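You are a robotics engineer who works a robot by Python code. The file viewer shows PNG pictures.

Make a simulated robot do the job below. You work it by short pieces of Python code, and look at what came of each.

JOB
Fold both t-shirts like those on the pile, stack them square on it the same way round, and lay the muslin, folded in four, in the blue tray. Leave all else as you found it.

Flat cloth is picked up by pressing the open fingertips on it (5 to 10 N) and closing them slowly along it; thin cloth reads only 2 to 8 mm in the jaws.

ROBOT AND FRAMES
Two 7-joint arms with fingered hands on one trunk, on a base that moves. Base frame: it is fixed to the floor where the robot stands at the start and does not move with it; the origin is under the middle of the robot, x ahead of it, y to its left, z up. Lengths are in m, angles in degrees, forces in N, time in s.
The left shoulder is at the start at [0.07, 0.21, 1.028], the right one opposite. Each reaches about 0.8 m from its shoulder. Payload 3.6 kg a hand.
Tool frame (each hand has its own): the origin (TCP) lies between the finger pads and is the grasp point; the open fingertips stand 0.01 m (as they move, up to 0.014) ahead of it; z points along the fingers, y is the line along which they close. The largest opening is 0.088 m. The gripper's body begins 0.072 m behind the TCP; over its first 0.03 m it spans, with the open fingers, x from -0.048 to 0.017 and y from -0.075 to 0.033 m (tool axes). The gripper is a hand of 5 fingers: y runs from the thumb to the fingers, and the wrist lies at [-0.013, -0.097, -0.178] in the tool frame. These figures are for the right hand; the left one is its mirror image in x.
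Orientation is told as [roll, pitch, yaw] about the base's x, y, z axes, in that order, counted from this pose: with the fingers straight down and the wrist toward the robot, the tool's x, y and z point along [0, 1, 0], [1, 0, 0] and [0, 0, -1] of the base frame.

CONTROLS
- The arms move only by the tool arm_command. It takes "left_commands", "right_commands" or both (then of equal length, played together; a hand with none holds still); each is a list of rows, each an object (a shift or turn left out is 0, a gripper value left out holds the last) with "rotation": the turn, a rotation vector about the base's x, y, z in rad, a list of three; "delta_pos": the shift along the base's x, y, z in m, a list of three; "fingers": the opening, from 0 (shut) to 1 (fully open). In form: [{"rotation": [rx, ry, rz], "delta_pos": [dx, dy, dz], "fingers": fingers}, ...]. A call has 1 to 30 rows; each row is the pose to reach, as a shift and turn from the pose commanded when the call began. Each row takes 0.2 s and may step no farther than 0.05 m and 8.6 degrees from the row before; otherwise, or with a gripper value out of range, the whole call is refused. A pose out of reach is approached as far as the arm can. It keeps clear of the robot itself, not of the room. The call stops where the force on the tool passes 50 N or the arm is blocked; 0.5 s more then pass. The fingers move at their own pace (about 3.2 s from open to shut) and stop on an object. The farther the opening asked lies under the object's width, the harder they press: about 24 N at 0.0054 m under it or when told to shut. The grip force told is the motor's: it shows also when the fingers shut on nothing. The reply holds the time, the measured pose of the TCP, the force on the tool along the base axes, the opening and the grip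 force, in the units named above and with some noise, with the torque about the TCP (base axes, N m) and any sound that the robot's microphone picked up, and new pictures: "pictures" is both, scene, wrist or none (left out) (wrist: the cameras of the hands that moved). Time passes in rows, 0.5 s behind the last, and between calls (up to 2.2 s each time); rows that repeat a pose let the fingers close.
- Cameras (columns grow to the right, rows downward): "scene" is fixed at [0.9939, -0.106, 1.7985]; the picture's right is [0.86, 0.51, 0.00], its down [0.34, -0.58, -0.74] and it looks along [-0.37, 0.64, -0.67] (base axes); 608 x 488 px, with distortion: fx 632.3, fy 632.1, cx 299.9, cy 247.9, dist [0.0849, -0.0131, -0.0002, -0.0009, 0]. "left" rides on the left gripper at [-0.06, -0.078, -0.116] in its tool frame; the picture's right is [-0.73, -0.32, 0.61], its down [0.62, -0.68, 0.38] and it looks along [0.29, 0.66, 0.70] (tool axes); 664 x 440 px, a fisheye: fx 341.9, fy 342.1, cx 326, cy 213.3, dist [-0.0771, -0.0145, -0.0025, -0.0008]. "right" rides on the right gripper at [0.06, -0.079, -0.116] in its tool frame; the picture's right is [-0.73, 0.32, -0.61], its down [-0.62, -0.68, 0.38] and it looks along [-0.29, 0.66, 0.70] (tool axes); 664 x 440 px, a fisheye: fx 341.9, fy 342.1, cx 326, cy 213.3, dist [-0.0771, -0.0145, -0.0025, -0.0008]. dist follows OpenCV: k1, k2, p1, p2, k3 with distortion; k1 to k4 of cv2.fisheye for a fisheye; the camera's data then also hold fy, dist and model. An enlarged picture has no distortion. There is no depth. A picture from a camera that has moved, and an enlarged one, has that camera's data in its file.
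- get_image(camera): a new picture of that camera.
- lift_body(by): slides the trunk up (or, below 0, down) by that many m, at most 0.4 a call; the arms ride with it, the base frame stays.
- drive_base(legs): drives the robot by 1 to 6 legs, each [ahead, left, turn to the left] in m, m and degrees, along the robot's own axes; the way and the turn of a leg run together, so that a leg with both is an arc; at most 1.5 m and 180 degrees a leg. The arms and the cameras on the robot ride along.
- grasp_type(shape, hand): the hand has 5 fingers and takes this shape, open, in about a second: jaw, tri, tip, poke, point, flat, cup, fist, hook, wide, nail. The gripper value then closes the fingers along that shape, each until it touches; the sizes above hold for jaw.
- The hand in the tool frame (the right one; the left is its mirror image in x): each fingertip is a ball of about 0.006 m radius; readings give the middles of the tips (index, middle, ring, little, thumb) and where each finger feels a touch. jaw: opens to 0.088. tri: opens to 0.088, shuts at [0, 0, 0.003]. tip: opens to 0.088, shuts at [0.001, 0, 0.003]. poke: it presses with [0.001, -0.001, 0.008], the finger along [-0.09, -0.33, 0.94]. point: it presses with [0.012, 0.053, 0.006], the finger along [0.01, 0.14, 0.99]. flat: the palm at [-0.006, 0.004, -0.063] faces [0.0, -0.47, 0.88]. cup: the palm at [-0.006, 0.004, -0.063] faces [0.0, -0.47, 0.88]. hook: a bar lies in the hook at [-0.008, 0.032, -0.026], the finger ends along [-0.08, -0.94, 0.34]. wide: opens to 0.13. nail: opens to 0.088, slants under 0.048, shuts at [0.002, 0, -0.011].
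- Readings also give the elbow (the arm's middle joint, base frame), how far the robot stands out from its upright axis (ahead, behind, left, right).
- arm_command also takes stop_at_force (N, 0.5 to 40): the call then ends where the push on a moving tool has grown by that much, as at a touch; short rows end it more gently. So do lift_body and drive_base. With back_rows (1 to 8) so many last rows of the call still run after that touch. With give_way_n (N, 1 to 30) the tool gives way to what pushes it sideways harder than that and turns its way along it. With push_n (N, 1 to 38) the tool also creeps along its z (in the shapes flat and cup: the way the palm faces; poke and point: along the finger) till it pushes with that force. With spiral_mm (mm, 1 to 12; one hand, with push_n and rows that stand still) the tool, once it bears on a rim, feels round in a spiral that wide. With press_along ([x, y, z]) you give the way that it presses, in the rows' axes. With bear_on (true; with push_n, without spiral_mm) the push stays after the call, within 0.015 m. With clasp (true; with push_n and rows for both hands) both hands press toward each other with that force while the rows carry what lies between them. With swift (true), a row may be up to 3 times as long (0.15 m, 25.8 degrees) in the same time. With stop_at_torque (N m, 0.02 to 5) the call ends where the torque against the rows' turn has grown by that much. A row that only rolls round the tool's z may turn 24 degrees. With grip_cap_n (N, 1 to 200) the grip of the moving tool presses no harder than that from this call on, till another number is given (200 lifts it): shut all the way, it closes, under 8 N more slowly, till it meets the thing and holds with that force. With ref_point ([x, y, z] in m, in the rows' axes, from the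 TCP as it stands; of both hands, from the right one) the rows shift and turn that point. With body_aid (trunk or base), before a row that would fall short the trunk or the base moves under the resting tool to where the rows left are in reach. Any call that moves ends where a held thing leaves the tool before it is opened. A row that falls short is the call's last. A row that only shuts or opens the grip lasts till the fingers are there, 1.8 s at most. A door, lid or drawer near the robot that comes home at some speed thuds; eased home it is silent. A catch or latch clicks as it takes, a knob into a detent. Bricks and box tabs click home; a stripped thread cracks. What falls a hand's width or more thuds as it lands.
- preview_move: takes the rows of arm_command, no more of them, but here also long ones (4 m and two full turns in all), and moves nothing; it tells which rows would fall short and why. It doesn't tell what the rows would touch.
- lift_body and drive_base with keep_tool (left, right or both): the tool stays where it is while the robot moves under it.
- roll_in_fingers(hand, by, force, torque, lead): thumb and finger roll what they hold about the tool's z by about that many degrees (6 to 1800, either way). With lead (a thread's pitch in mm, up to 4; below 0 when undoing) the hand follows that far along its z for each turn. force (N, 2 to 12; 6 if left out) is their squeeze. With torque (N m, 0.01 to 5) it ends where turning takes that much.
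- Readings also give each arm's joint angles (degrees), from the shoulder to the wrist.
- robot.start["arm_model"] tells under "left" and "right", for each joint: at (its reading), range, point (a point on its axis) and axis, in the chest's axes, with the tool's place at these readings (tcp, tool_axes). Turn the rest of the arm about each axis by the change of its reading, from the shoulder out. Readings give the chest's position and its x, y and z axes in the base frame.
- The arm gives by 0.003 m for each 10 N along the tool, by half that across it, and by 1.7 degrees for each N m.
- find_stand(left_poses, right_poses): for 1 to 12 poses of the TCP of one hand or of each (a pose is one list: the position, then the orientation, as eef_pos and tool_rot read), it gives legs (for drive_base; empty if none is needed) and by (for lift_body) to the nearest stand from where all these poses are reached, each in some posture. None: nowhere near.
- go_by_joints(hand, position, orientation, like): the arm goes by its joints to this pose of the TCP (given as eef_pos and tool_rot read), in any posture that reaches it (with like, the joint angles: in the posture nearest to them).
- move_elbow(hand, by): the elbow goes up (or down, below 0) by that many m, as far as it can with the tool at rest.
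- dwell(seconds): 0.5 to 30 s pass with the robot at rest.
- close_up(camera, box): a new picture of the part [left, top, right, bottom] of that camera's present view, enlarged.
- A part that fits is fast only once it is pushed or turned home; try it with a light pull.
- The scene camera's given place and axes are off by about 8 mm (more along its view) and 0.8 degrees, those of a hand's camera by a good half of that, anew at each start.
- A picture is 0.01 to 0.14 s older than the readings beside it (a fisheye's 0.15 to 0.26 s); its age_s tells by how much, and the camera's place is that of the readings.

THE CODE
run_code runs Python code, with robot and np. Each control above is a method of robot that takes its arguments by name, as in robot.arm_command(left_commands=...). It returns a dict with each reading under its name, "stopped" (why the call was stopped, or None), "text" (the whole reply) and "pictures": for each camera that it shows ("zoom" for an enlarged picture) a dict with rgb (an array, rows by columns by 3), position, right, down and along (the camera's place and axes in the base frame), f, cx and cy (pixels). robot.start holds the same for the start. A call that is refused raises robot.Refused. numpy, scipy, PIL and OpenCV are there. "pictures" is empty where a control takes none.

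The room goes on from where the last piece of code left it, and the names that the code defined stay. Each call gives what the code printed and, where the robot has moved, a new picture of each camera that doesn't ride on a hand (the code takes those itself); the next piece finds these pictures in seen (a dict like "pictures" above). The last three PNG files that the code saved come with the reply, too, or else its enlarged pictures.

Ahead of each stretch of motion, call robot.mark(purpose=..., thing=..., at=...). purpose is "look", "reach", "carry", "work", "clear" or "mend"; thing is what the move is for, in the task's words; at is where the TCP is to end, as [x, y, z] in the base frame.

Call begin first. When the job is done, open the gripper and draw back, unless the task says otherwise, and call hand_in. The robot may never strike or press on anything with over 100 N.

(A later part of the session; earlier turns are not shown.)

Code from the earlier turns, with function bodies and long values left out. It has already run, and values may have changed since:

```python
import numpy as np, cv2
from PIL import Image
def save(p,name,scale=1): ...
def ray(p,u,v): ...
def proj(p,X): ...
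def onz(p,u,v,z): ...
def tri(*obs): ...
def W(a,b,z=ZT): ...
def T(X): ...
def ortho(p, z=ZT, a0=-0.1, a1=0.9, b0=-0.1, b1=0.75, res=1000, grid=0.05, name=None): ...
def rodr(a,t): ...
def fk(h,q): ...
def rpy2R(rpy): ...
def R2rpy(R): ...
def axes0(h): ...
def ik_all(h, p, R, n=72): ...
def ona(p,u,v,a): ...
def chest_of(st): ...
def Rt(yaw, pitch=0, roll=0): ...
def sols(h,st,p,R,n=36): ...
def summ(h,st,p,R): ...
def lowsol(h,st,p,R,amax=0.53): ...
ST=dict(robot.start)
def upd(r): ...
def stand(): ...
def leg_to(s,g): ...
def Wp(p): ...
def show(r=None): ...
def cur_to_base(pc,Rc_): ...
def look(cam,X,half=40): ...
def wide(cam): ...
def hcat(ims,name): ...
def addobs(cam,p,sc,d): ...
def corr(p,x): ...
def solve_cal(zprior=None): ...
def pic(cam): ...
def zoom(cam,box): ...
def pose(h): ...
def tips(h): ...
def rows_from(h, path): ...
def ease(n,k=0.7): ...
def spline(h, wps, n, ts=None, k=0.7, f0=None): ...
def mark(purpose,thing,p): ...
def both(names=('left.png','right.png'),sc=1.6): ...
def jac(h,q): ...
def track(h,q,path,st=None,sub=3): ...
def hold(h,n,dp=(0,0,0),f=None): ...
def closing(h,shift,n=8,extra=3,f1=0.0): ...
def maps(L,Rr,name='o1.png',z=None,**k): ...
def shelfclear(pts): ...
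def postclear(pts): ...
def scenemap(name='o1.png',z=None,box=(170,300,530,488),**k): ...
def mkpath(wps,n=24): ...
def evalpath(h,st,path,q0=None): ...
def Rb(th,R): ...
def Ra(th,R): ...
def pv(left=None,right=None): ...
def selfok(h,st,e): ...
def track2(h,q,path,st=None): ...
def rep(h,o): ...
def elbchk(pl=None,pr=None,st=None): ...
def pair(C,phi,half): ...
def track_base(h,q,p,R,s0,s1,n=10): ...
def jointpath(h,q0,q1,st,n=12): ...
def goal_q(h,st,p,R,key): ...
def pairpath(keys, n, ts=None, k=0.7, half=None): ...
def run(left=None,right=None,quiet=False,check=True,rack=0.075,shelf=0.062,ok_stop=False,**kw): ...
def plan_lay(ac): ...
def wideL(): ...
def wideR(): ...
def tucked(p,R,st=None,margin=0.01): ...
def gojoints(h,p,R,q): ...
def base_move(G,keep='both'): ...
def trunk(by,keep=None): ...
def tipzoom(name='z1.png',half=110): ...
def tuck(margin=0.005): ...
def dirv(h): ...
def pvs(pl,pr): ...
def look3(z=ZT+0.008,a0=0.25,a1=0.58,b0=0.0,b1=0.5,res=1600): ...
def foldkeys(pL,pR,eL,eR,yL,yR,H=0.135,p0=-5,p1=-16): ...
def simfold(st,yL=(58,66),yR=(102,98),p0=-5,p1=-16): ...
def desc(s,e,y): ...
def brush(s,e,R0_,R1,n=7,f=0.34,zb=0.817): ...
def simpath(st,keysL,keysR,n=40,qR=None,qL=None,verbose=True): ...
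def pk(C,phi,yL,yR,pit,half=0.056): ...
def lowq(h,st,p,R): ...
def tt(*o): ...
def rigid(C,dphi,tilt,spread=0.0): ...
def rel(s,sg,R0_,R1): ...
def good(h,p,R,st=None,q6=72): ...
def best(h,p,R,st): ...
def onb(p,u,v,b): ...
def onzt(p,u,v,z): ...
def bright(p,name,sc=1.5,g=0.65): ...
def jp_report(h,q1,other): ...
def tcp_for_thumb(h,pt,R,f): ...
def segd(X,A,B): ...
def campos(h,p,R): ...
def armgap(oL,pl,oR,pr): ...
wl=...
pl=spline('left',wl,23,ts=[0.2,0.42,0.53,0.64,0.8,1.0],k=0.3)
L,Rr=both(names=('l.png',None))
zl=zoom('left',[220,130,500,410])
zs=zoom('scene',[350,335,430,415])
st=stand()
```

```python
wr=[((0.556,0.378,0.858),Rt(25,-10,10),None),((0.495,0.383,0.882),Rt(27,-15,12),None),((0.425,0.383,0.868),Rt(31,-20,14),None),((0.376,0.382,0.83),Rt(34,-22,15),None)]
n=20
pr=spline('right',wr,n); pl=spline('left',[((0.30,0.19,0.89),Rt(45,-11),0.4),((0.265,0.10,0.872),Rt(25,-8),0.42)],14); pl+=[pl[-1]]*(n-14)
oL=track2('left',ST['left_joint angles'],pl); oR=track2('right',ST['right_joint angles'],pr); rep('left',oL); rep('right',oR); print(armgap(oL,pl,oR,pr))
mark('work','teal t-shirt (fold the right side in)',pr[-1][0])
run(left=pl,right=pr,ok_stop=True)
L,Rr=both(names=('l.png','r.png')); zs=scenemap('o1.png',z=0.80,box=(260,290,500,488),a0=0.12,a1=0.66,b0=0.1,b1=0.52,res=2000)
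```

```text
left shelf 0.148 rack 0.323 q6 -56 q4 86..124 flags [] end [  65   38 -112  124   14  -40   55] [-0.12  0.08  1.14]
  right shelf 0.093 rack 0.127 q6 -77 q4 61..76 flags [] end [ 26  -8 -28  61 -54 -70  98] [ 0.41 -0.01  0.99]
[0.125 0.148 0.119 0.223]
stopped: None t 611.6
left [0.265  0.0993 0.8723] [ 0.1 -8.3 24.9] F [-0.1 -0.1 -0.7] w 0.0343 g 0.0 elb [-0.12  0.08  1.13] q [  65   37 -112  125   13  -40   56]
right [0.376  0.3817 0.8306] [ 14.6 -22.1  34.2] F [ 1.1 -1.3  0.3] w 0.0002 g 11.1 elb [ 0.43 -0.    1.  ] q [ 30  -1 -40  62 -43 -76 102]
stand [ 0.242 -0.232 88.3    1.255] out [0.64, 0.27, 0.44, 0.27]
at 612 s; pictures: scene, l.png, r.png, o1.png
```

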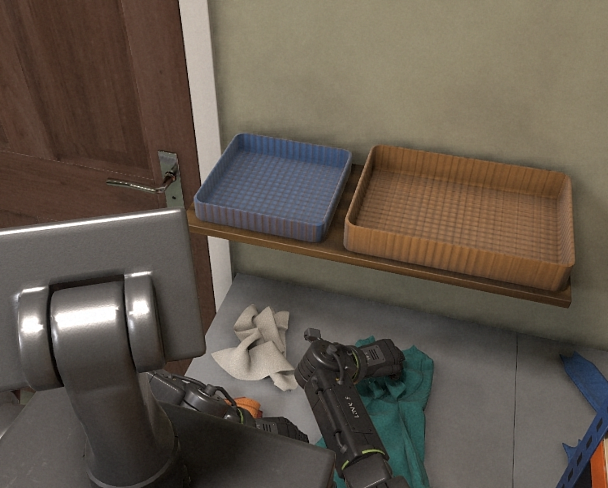

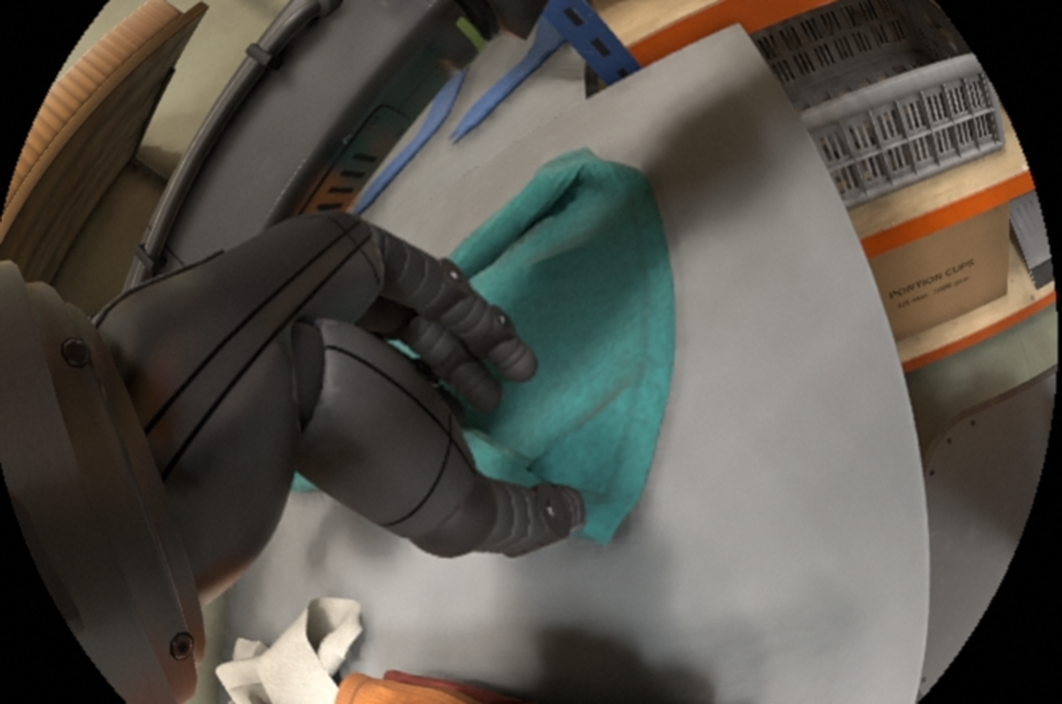

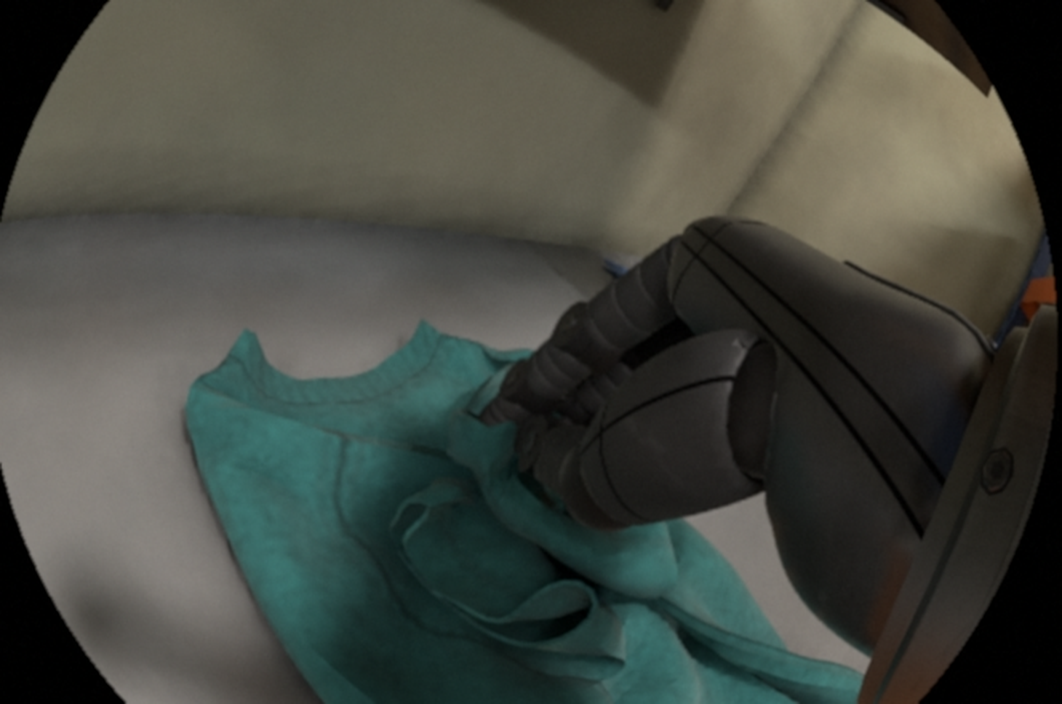

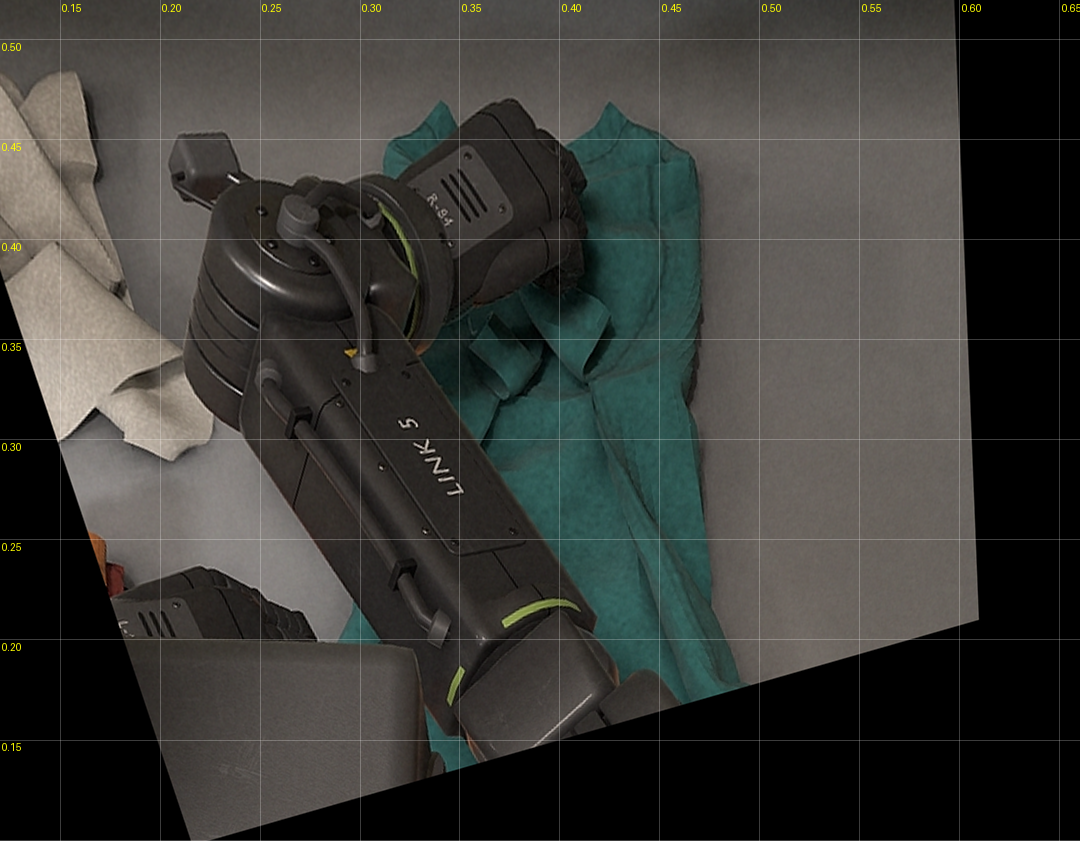

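```python
R1=Rt(34,-22,15)
wr=[((0.372,0.381,0.818),R1,0.0),((0.372,0.380,0.817),R1,0.14),((0.372,0.379,0.822),R1,0.28),((0.378,0.37,0.86),Rt(38,-20,13),0.32),((0.44,0.27,0.885),Rt(48,-14,10),0.38),((0.485,0.165,0.865),Rt(55,-10,8),0.42)]
pr=spline('right',wr,24,ts=[0.1,0.21,0.32,0.46,0.73,1.0],k=0.3)
oR=track2('right',ST['right_joint angles'],pr); rep('right',oR); print([int(x[0][5]) for x in oR])
oL=track2('left',ST['left_joint angles'],hold('left',24)); print(armgap(oL,hold('left',24),oR,pr))
mark('reach','teal t-shirt (right hem corner)',pr[-1][0])
run(right=pr,ok_stop=True)
L,Rr=both(names=('l.png','r.png')); zs=scenemap('o1.png',z=0.80,box=(260,290,500,488),a0=0.12,a1=0.66,b0=0.1,b1=0.52,res=2000)
```

```text
right shelf 0.145 rack 0.106 q6 -80 q4 57..128 flags [] end [-16  21 -17 128 -21 -75  62] [ 0.56 -0.22  0.97]
[-74, -74, -73, -73, -73, -73, -74, -74, -75, -77, -79, -79, -78, -79, -79, -79, -78, -79, -79, -78, -77, -77, -75, -74]
[0.189 0.161 0.122 0.215]
stopped: None t 617.5
left [0.2654 0.0994 0.8722] [ 0.1 -8.3 24.9] F [-0.1  0.3 -0.7] w 0.0343 g 0.0 elb [-0.12  0.08  1.14] q [  65   37 -112  124   13  -40   56]
right [0.4857 0.1652 0.865 ] [  8.4 -10.2  54.6] F [ 0.6 -0.3 -0.2] w 0.0371 g 0.1 elb [ 0.52 -0.24  0.96] q [-18  14 -11 128 -22 -71  55]
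stand [ 0.242 -0.232 88.3    1.256] out [0.44, 0.27, 0.44, 0.34]
at 618 s; pictures: scene, l.png, r.png, o1.png
```

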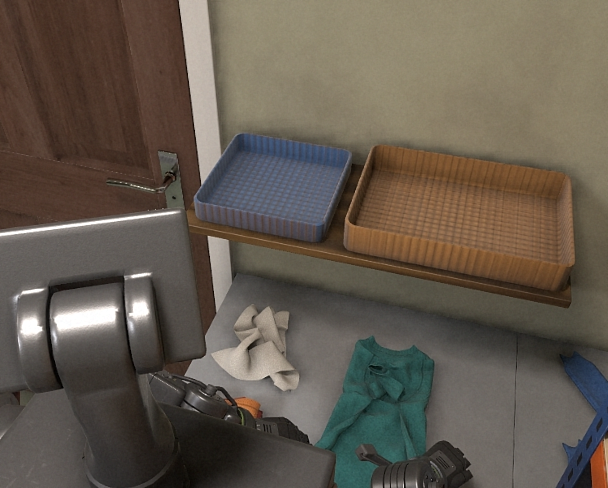

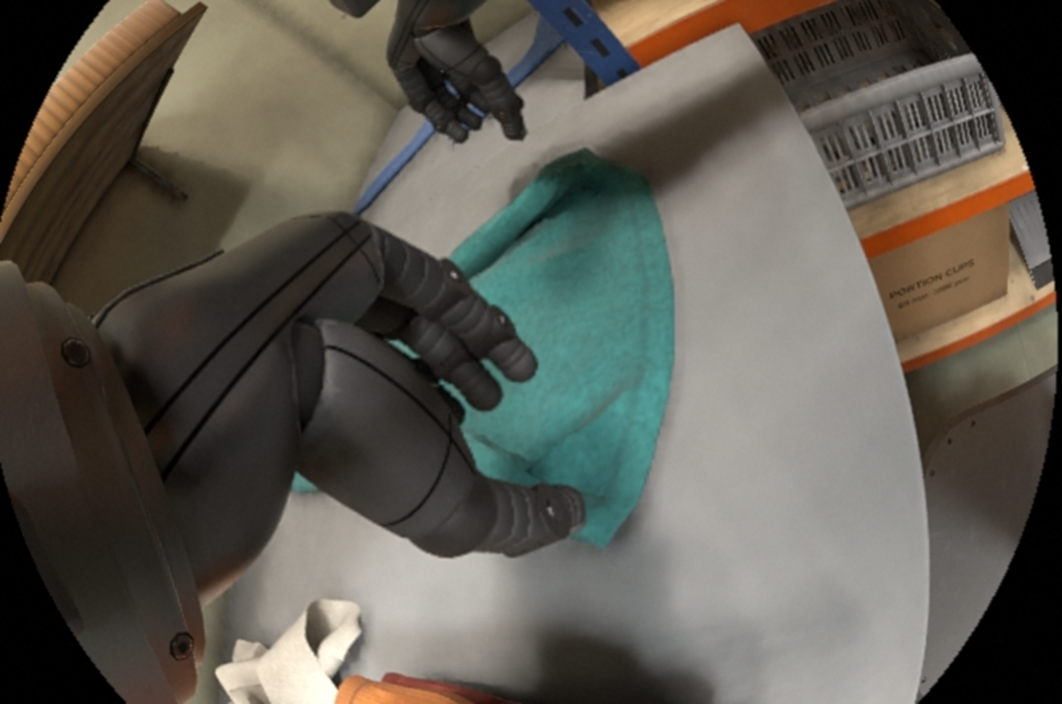

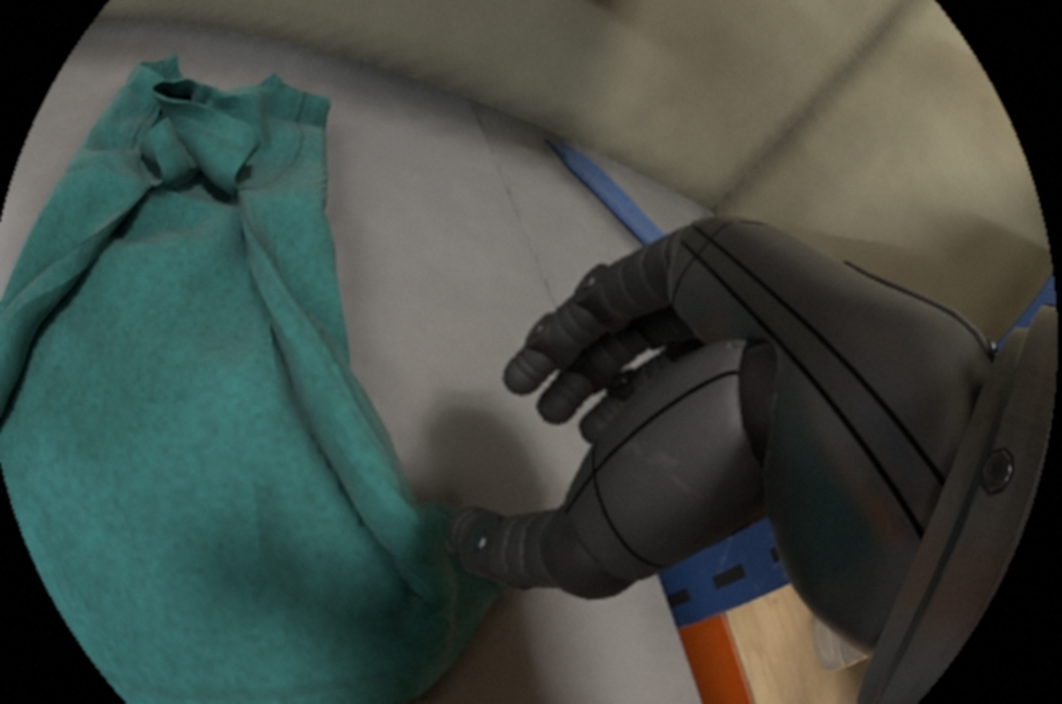

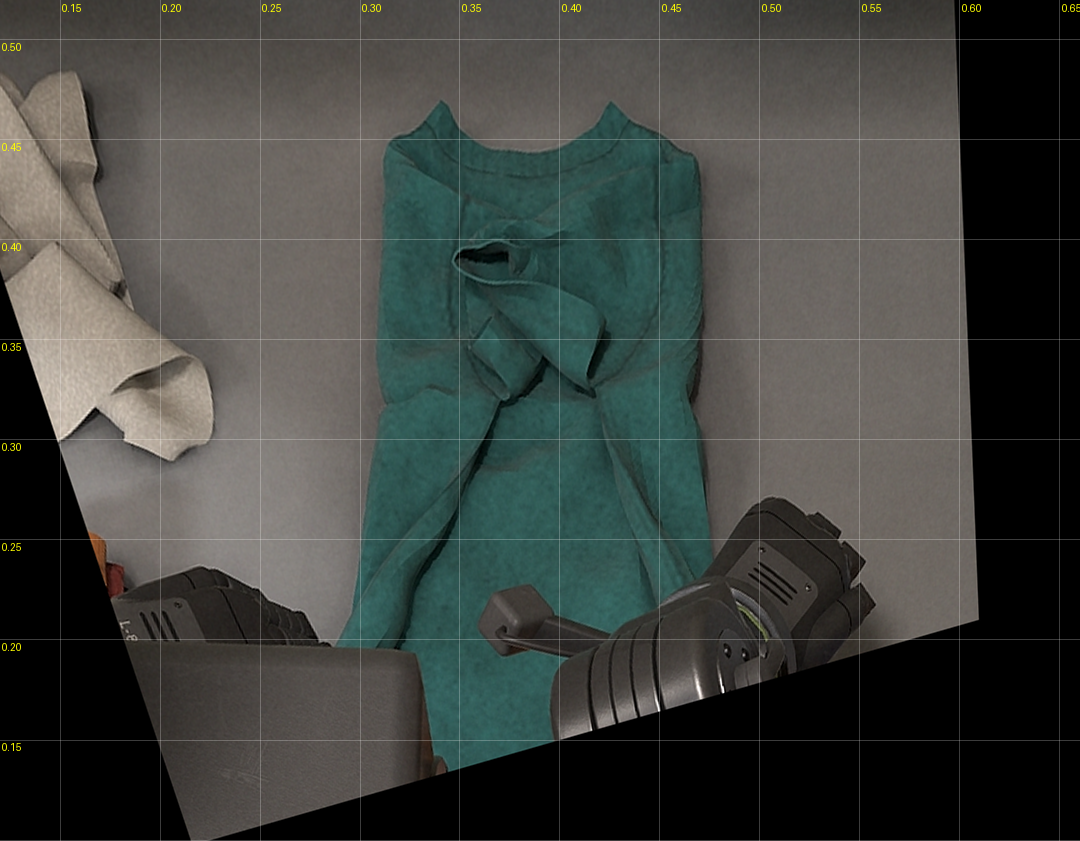

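```python
zl=zoom('left',[240,70,500,380]); zr=zoom('right',[160,240,360,440]); zl2=zoom('left',[310,70,430,190])
hcat([ortho(zl,z=0.788,a0=0.2,a1=0.58,b0=0.03,b1=0.28,res=1900,grid=0.02),ortho(zr,z=0.788,a0=0.40,a1=0.58,b0=0.03,b1=0.28,res=1900,grid=0.02)],'o1.png')
bright(zr,'r.png',1.5,0.55); bright(zl2,'l.png',1.5)
```

```text
at 618 s; pictures: o1.png, r.png, l.png
```

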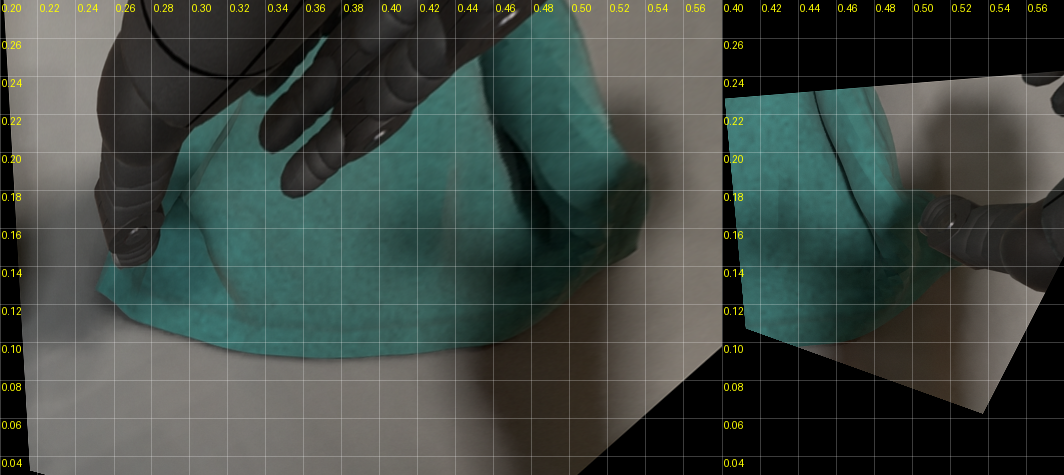

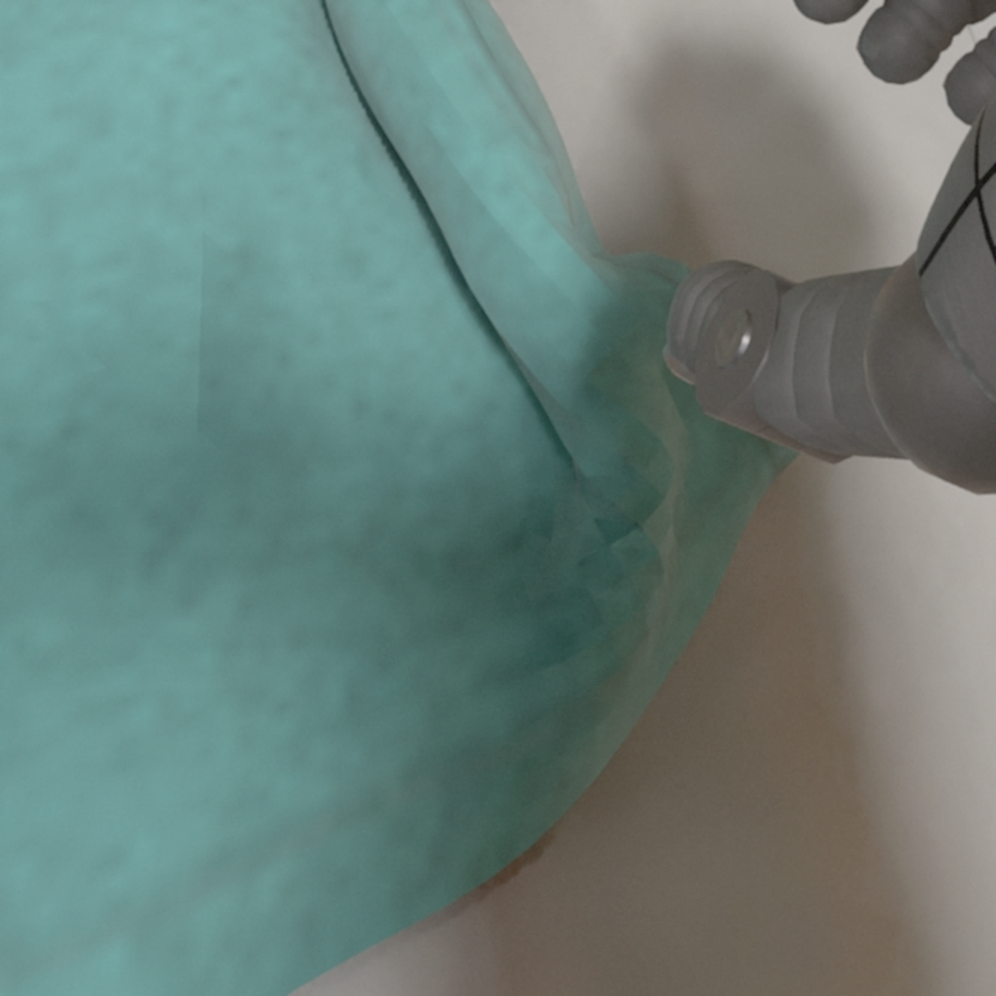

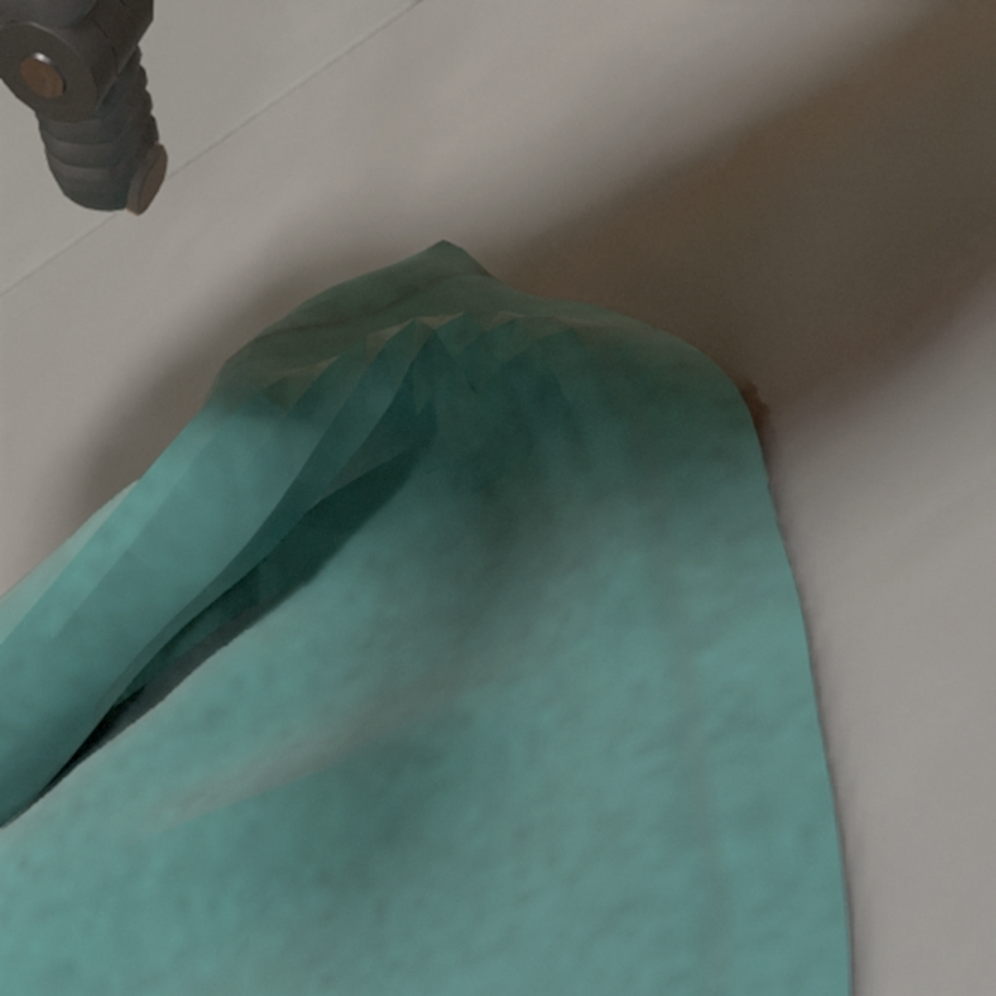

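```python
print('R corner',tt((zl2,443/1.5,242/1.5),(zr,800/1.5,455/1.5)))
s0=stand()
def minyaw(h,P,st,pit,roll,ys):
    c,Rc=chest_of(st)
    for y in ys:
        for x in sols(h,st,P,Rt(y,pit,roll),60):
            if -77<x[1][5]<0 and x[3]>3 and selfok(h,st,x[2]) and abs(x[0])<100 and postclear(c+fk(h,x[1])[2]@Rc.T)>0.1: return y
for tz in (1.255,1.31):
    st=s0[:3]+(tz,)
    for pit,roll in ((-3,8),(-3,16),(-12,10),(-20,15)):
        print(tz,pit,roll,minyaw('right',(0.518,0.152,0.792),st,pit,roll,range(-10,80,5)),minyaw('right',(0.47,0.12,0.84),st,pit,roll,range(-10,80,5)),minyaw('right',(0.42,0.11,0.81),st,pit,roll,range(-10,80,5)))
```

```text
R corner (array([0.519, 0.141, 0.797]), [0.0015, 0.0015])
1.255 -3 8 30 50 45
1.255 -3 16 20 35 35
1.255 -12 10 25 35 40
1.255 -20 15 20 30 35
1.31 -3 8 20 35 35
1.31 -3 16 10 25 25
1.31 -12 10 20 30 35
1.31 -20 15 15 25 30
at 618 s; pictures: none, as the robot has not moved
```

```python
RgR=Rt(27,-6,12); RgL=Rt(18,-3,0)
cR=np.array([0.512,0.149,0.818]); cL=np.array([0.259,0.128,0.822])
pr=spline('right',[(cR+[-0.008,0.004,0.018],Rt(36,-8,12),0.38),(cR,RgR,0.38)],8); pl=spline('left',[(cL,RgL,0.42)],8)
oR=track2('right',ST['right_joint angles'],pr); rep('right',oR)
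mark('reach','teal t-shirt (hem corners)',cL-[0,0,0.028])
run(left=pl,right=pr)
zl3=zoom('left',[250,190,450,390]); zr3=zoom('right',[220,190,420,390]); zl4=zoom('left',[280,60,420,200])
hcat([Image.fromarray((255*(z['rgb']/255.)**0.6).astype(np.uint8)) for z in (zl3,zr3)],'z.png'); bright(zl4,'l.png',1.3)
hcat([ortho(zl3,z=0.79,a0=0.21,a1=0.33,b0=0.07,b1=0.2,res=4500,grid=0.01),ortho(zr3,z=0.79,a0=0.45,a1=0.57,b0=0.09,b1=0.22,res=4500,grid=0.01)],'o1.png')
print(np.round(tips('left'),3)); print(np.round(tips('right'),3))
```

```text
right shelf 0.283 rack 0.129 q6 -77 q4 118..127 flags [] end [-18   6  -9 118 -35 -77  77] [ 0.48 -0.23  0.96]
stopped: None t 619.6
left [0.2592 0.1277 0.8218] [-0.2 -3.  17.8] F [ 0.1 -0.1 -0.1] w 0.0343 g 0.1 elb [-0.09  0.1   1.15] q [  71   30 -120  110   24  -27   47]
right [0.5129 0.1487 0.8181] [12.2 -5.7 27.1] F [ 0.7 -1.   0.5] w 0.0347 g 0.1 elb [ 0.46 -0.24  0.96] q [-18   2  -6 119 -36 -74  73]
stand [ 0.242 -0.232 88.3    1.255] out [0.42, 0.27, 0.42, 0.32]
[[0.284 0.13  0.819]
 [0.28  0.145 0.819]
 [0.275 0.157 0.823]
 [0.273 0.169 0.834]
 [0.236 0.12  0.818]]
[[0.53  0.163 0.818]
 [0.537 0.152 0.815]
 [0.545 0.139 0.816]
 [0.552 0.127 0.824]
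 [0.493 0.139 0.814]]
at 620 s; pictures: scene, z.png, l.png, o1.png
```

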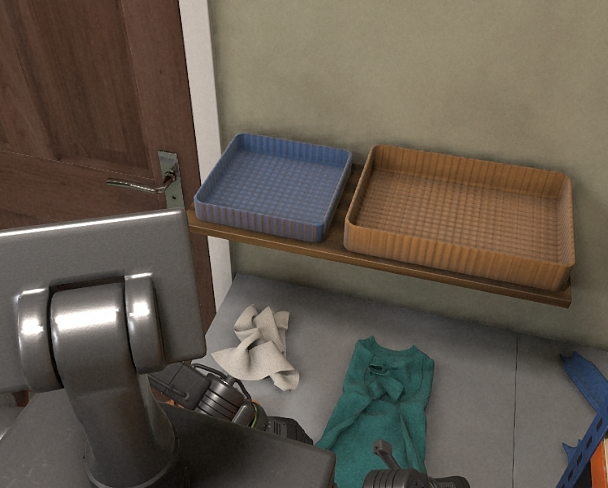

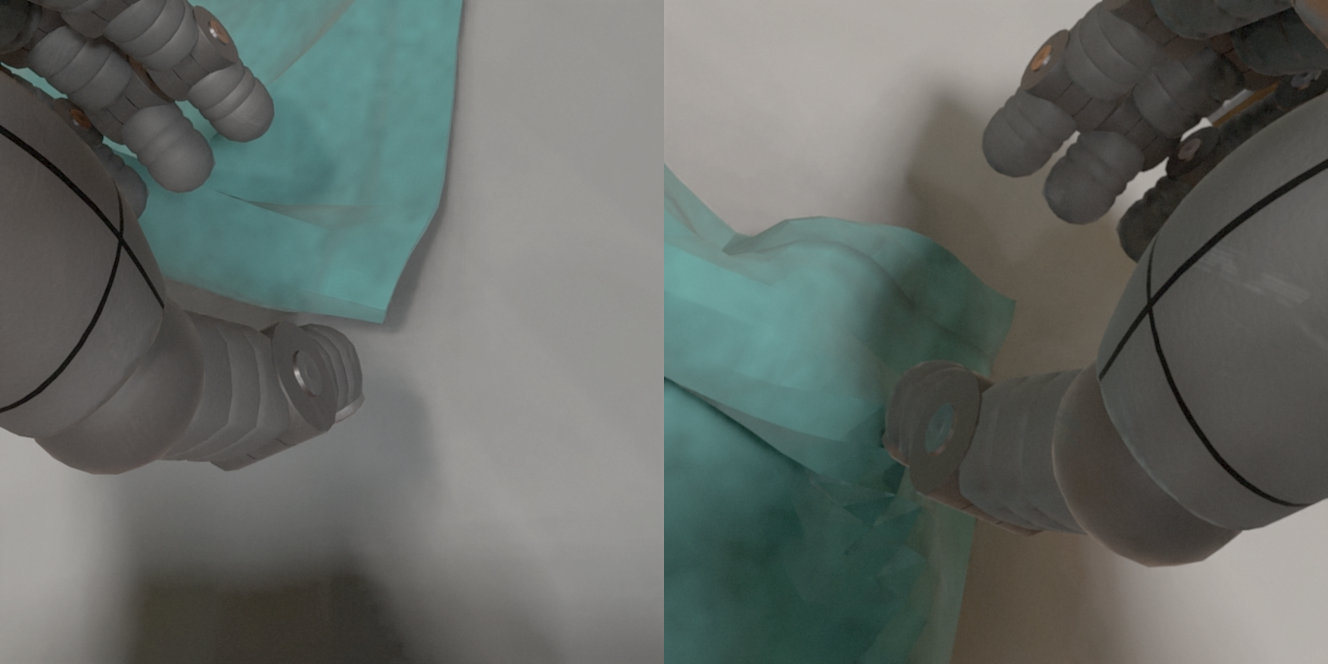

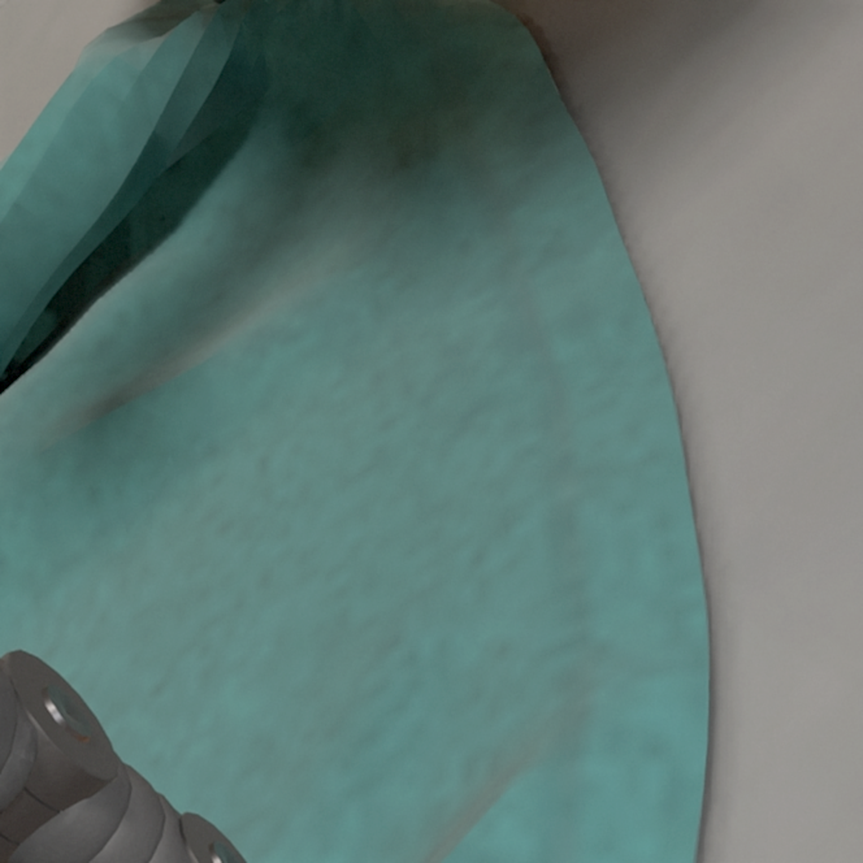

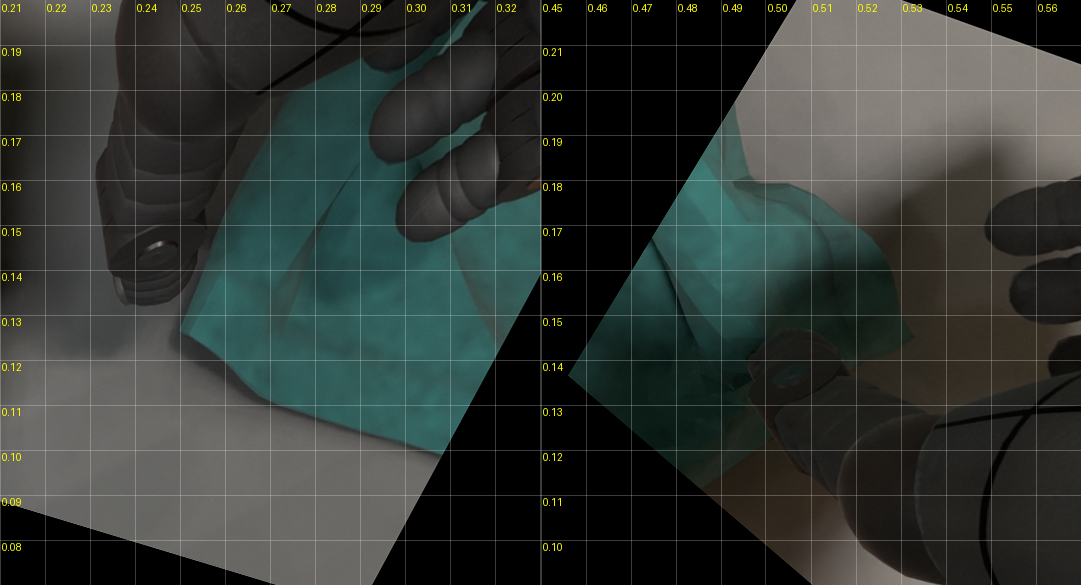

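```python
cR=np.array([0.519,0.152,0.797]); cL=np.array([0.2595,0.131,0.797])
pr=spline('right',[(cR+[0,0,0.014],RgR,None),(cR,RgR,None)],5); pl=spline('left',[(cL+[0,0,0.014],RgL,None),(cL,RgL,None)],5)
run(left=pl,right=pr,quiet=True)
mark('work','teal t-shirt (pinch the hem corners)',cL-[0,0,0.005])
run(left=hold('left',5,(0,0,-0.004)),right=hold('right',5,(0,0,-0.004)),push_n=4,press_along=[0,0,-1])
assert ST['right_force'][2]>2 and ST['left_force'][2]>2
pL=pose('left')[0]; pR=pose('right')[0]; dL=dirv('left'); dR=dirv('right'); pl=[];pr=[]
for i in range(1,10):
    t=i/9
    pl.append((pL+dL*0.0*t,Rt(18,-3-11*t*t),0.42*(1-t))); pr.append((pR+dR*0.002*t,Rt(27,-6-4*t,12),0.38*(1-t)))
pl+=[pl[-1]]*3; pr+=[pr[-1]]*3
run(left=pl,right=pr,push_n=4,press_along=[0,0,-1],ok_stop=True)
zl3=zoom('left',[250,190,450,390]); zr3=zoom('right',[220,190,420,390])
hcat([Image.fromarray((255*(z['rgb']/255.)**0.6).astype(np.uint8)) for z in (zl3,zr3)],'z.png')
```

```text
stopped: None t 622.6
left [0.26   0.1309 0.7916] [ 0.2 -2.9 18.2] F [-0.6 -0.2  3.8] w 0.0359 g 0.1 elb [-0.09  0.1   1.13] q [  67   28 -120  104   20  -25   49]
right [0.518  0.1516 0.7945] [11.6 -6.  27.2] F [ 1.3 -0.2  6. ] w 0.0338 g 0.1 elb [ 0.46 -0.24  0.95] q [-18   2  -5 114 -36 -70  74]
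stand [ 0.242 -0.232 88.3    1.255] out [0.42, 0.27, 0.41, 0.32]
stopped: None t 625.6
left [0.2597 0.1309 0.7896] [ -0.3 -14.   17.8] F [ 1.2 -0.3  5.5] w 0.0027 g 23.9 elb [-0.12  0.06  1.1 ] q [  55   36 -110  102    7  -15   48]
right [0.5199 0.1522 0.7923] [ 12.  -10.1  27. ] F [ 2.7 -0.   5.7] w 0.0029 g 24.2 elb [ 0.45 -0.24  0.96] q [-18   2  -6 112 -42 -67  78]
stand [ 0.242 -0.232 88.3    1.255] out [0.42, 0.27, 0.44, 0.31]
at 626 s; pictures: scene, z.png
```

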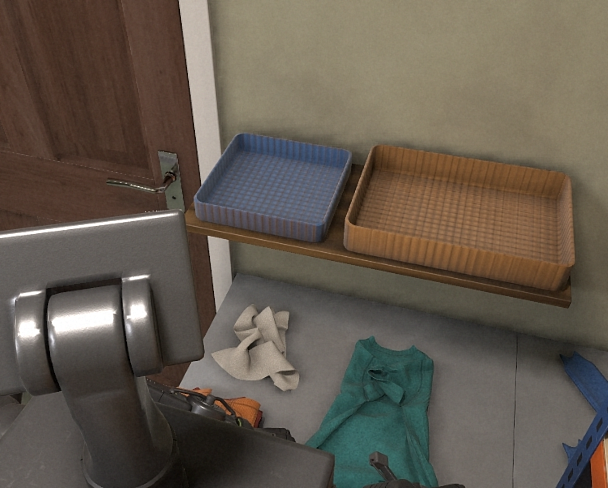

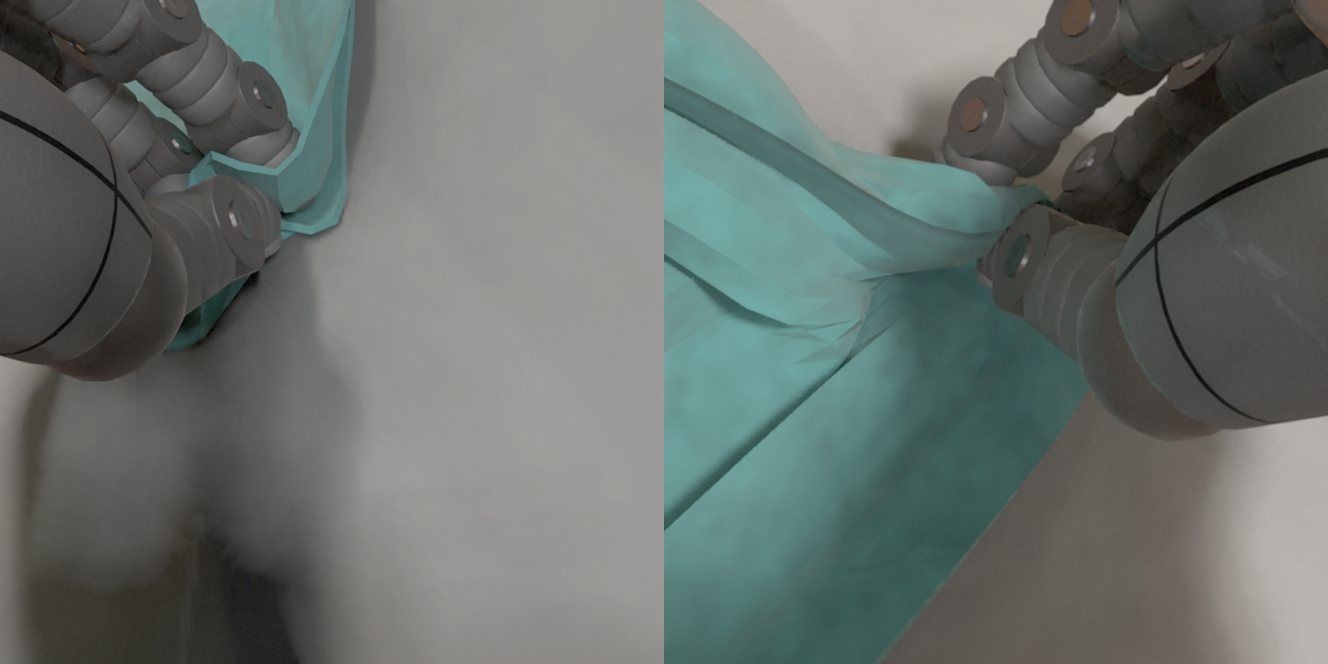

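```python
wl=[((0.27,0.122,0.818),Rt(18,-12),None),((0.305,0.112,0.836),Rt(17,-9),None),((0.338,0.107,0.826),Rt(15,-6),None),((0.354,0.105,0.805),Rt(14,-4),None)]
wr=[((0.512,0.142,0.82),Rt(33,-10,13),None),((0.497,0.13,0.836),Rt(38,-10,13),None)]
n=14
pl=spline('left',wl,n); pr=spline('right',wr,8); pr+=[pr[-1]]*(n-8)
oL=track2('left',ST['left_joint angles'],pl); oR=track2('right',ST['right_joint angles'],pr); rep('left',oL); rep('right',oR); print(armgap(oL,pl,oR,pr)); print(pvs(pl,pr))
print(np.round(campos('right',*pr[-1][:2]),3))
```

```text
left shelf 0.220 rack 0.338 q6 -31 q4 100..111 flags [] end [  65   15 -117  100   24  -30   48] [-0.01  0.11  1.12]
  right shelf 0.317 rack 0.139 q6 -70 q4 113..126 flags [] end [-25  10 -12 126 -35 -70  73] [ 0.5  -0.27  0.97]
[0.164 0.109 0.145 0.137]
every row is in reach
[0.398 0.094 0.947]
at 627 s; pictures: scene
```

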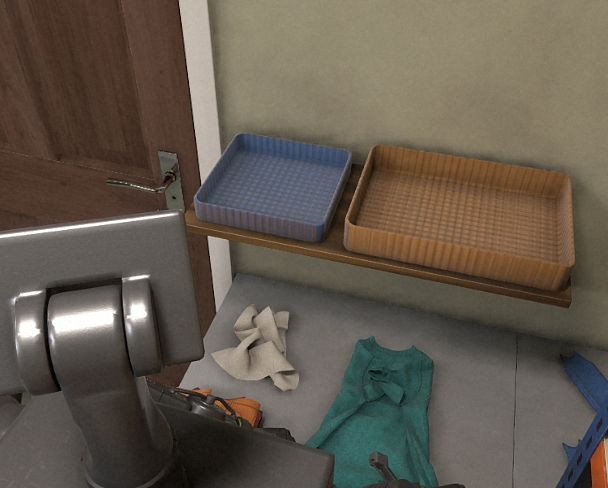

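```python
mark('work','teal t-shirt (fold the left hem corner in)',pl[-1][0])
run(left=pl,right=pr,ok_stop=True)
L,Rr=both(names=('l.png','r.png')); zs=scenemap('o1.png',z=0.80,box=(260,290,500,488),a0=0.2,a1=0.6,b0=0.1,b1=0.52,res=2000)
```

```text
stopped: None t 630.3
left [0.3538 0.1051 0.8022] [ 0.3 -4.  14. ] F [-0.4  0.2 -0.1] w 0.0003 g 24.2 elb [-0.01  0.11  1.11] q [  64   14 -117   99   24  -30   47]
right [0.4974 0.1307 0.8348] [ 13.  -10.   37.8] F [ 1.2 -1.2  0.6] w 0.0002 g 10.7 elb [ 0.49 -0.27  0.97] q [-25   9 -11 125 -35 -69  73]
stand [ 0.242 -0.232 88.3    1.256] out [0.41, 0.27, 0.33, 0.31]
at 630 s; pictures: scene, l.png, r.png, o1.png
```

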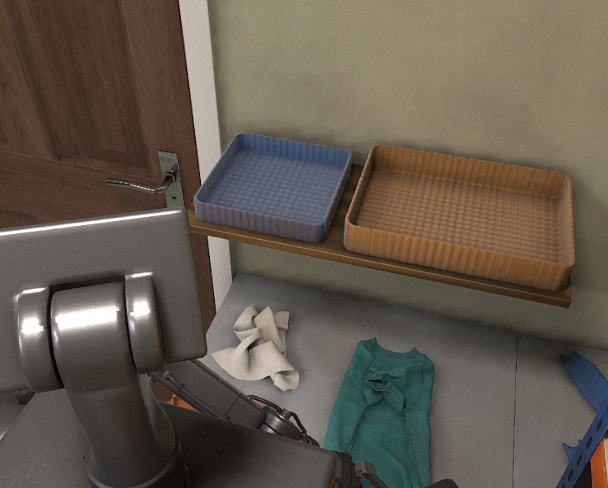

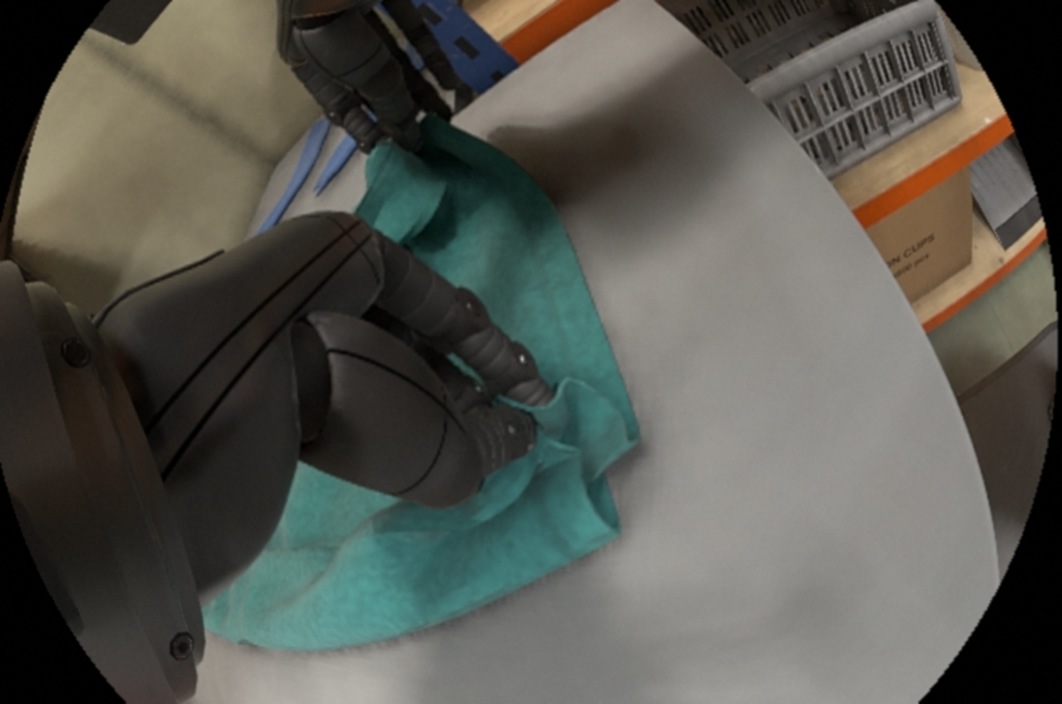

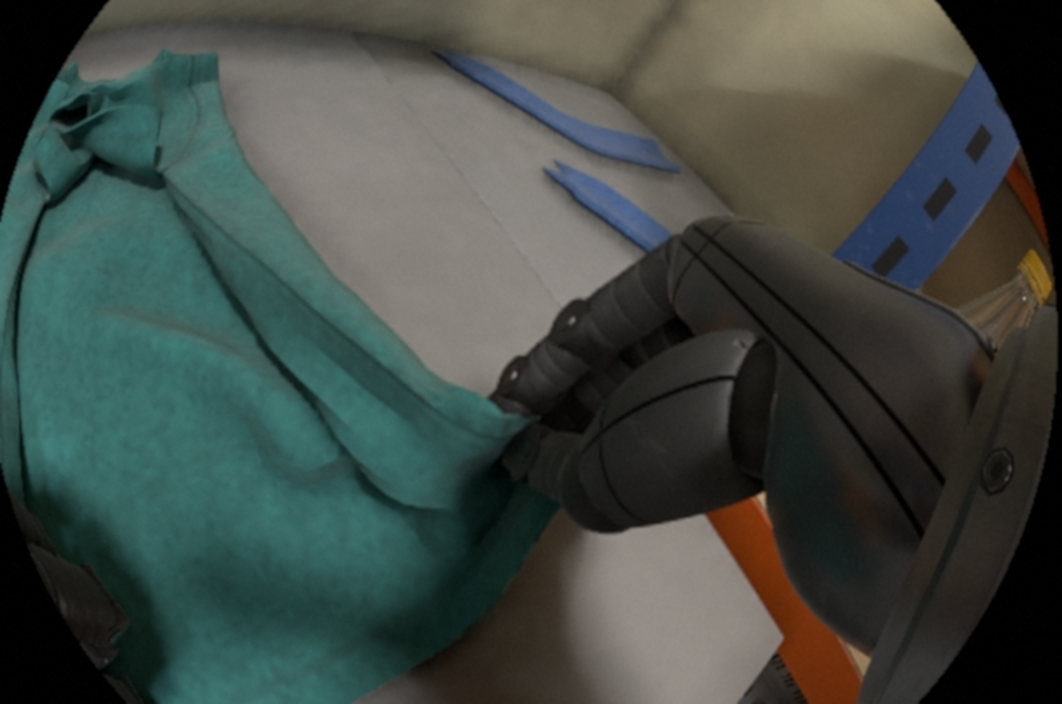

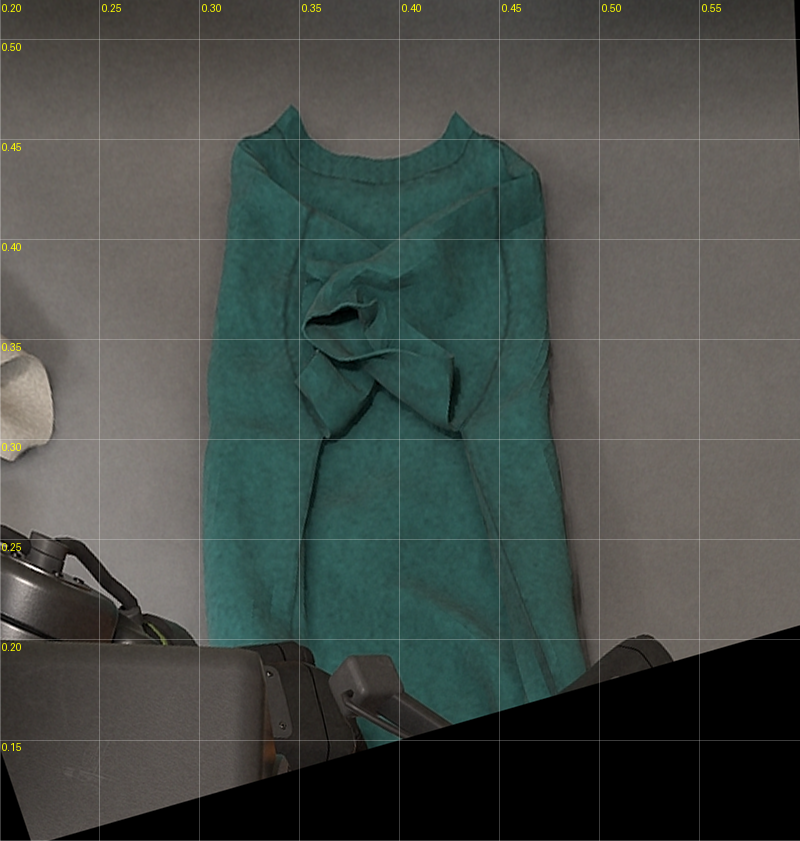

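```python
zl3=zoom('left',[270,200,450,380]); bright(zl3,'l.png',1.5)
ortho(L,z=0.79,a0=0.26,a1=0.54,b0=0.04,b1=0.30,res=3000,grid=0.02,name='o1.png')
```

```text
at 630 s; pictures: l.png, o1.png
```

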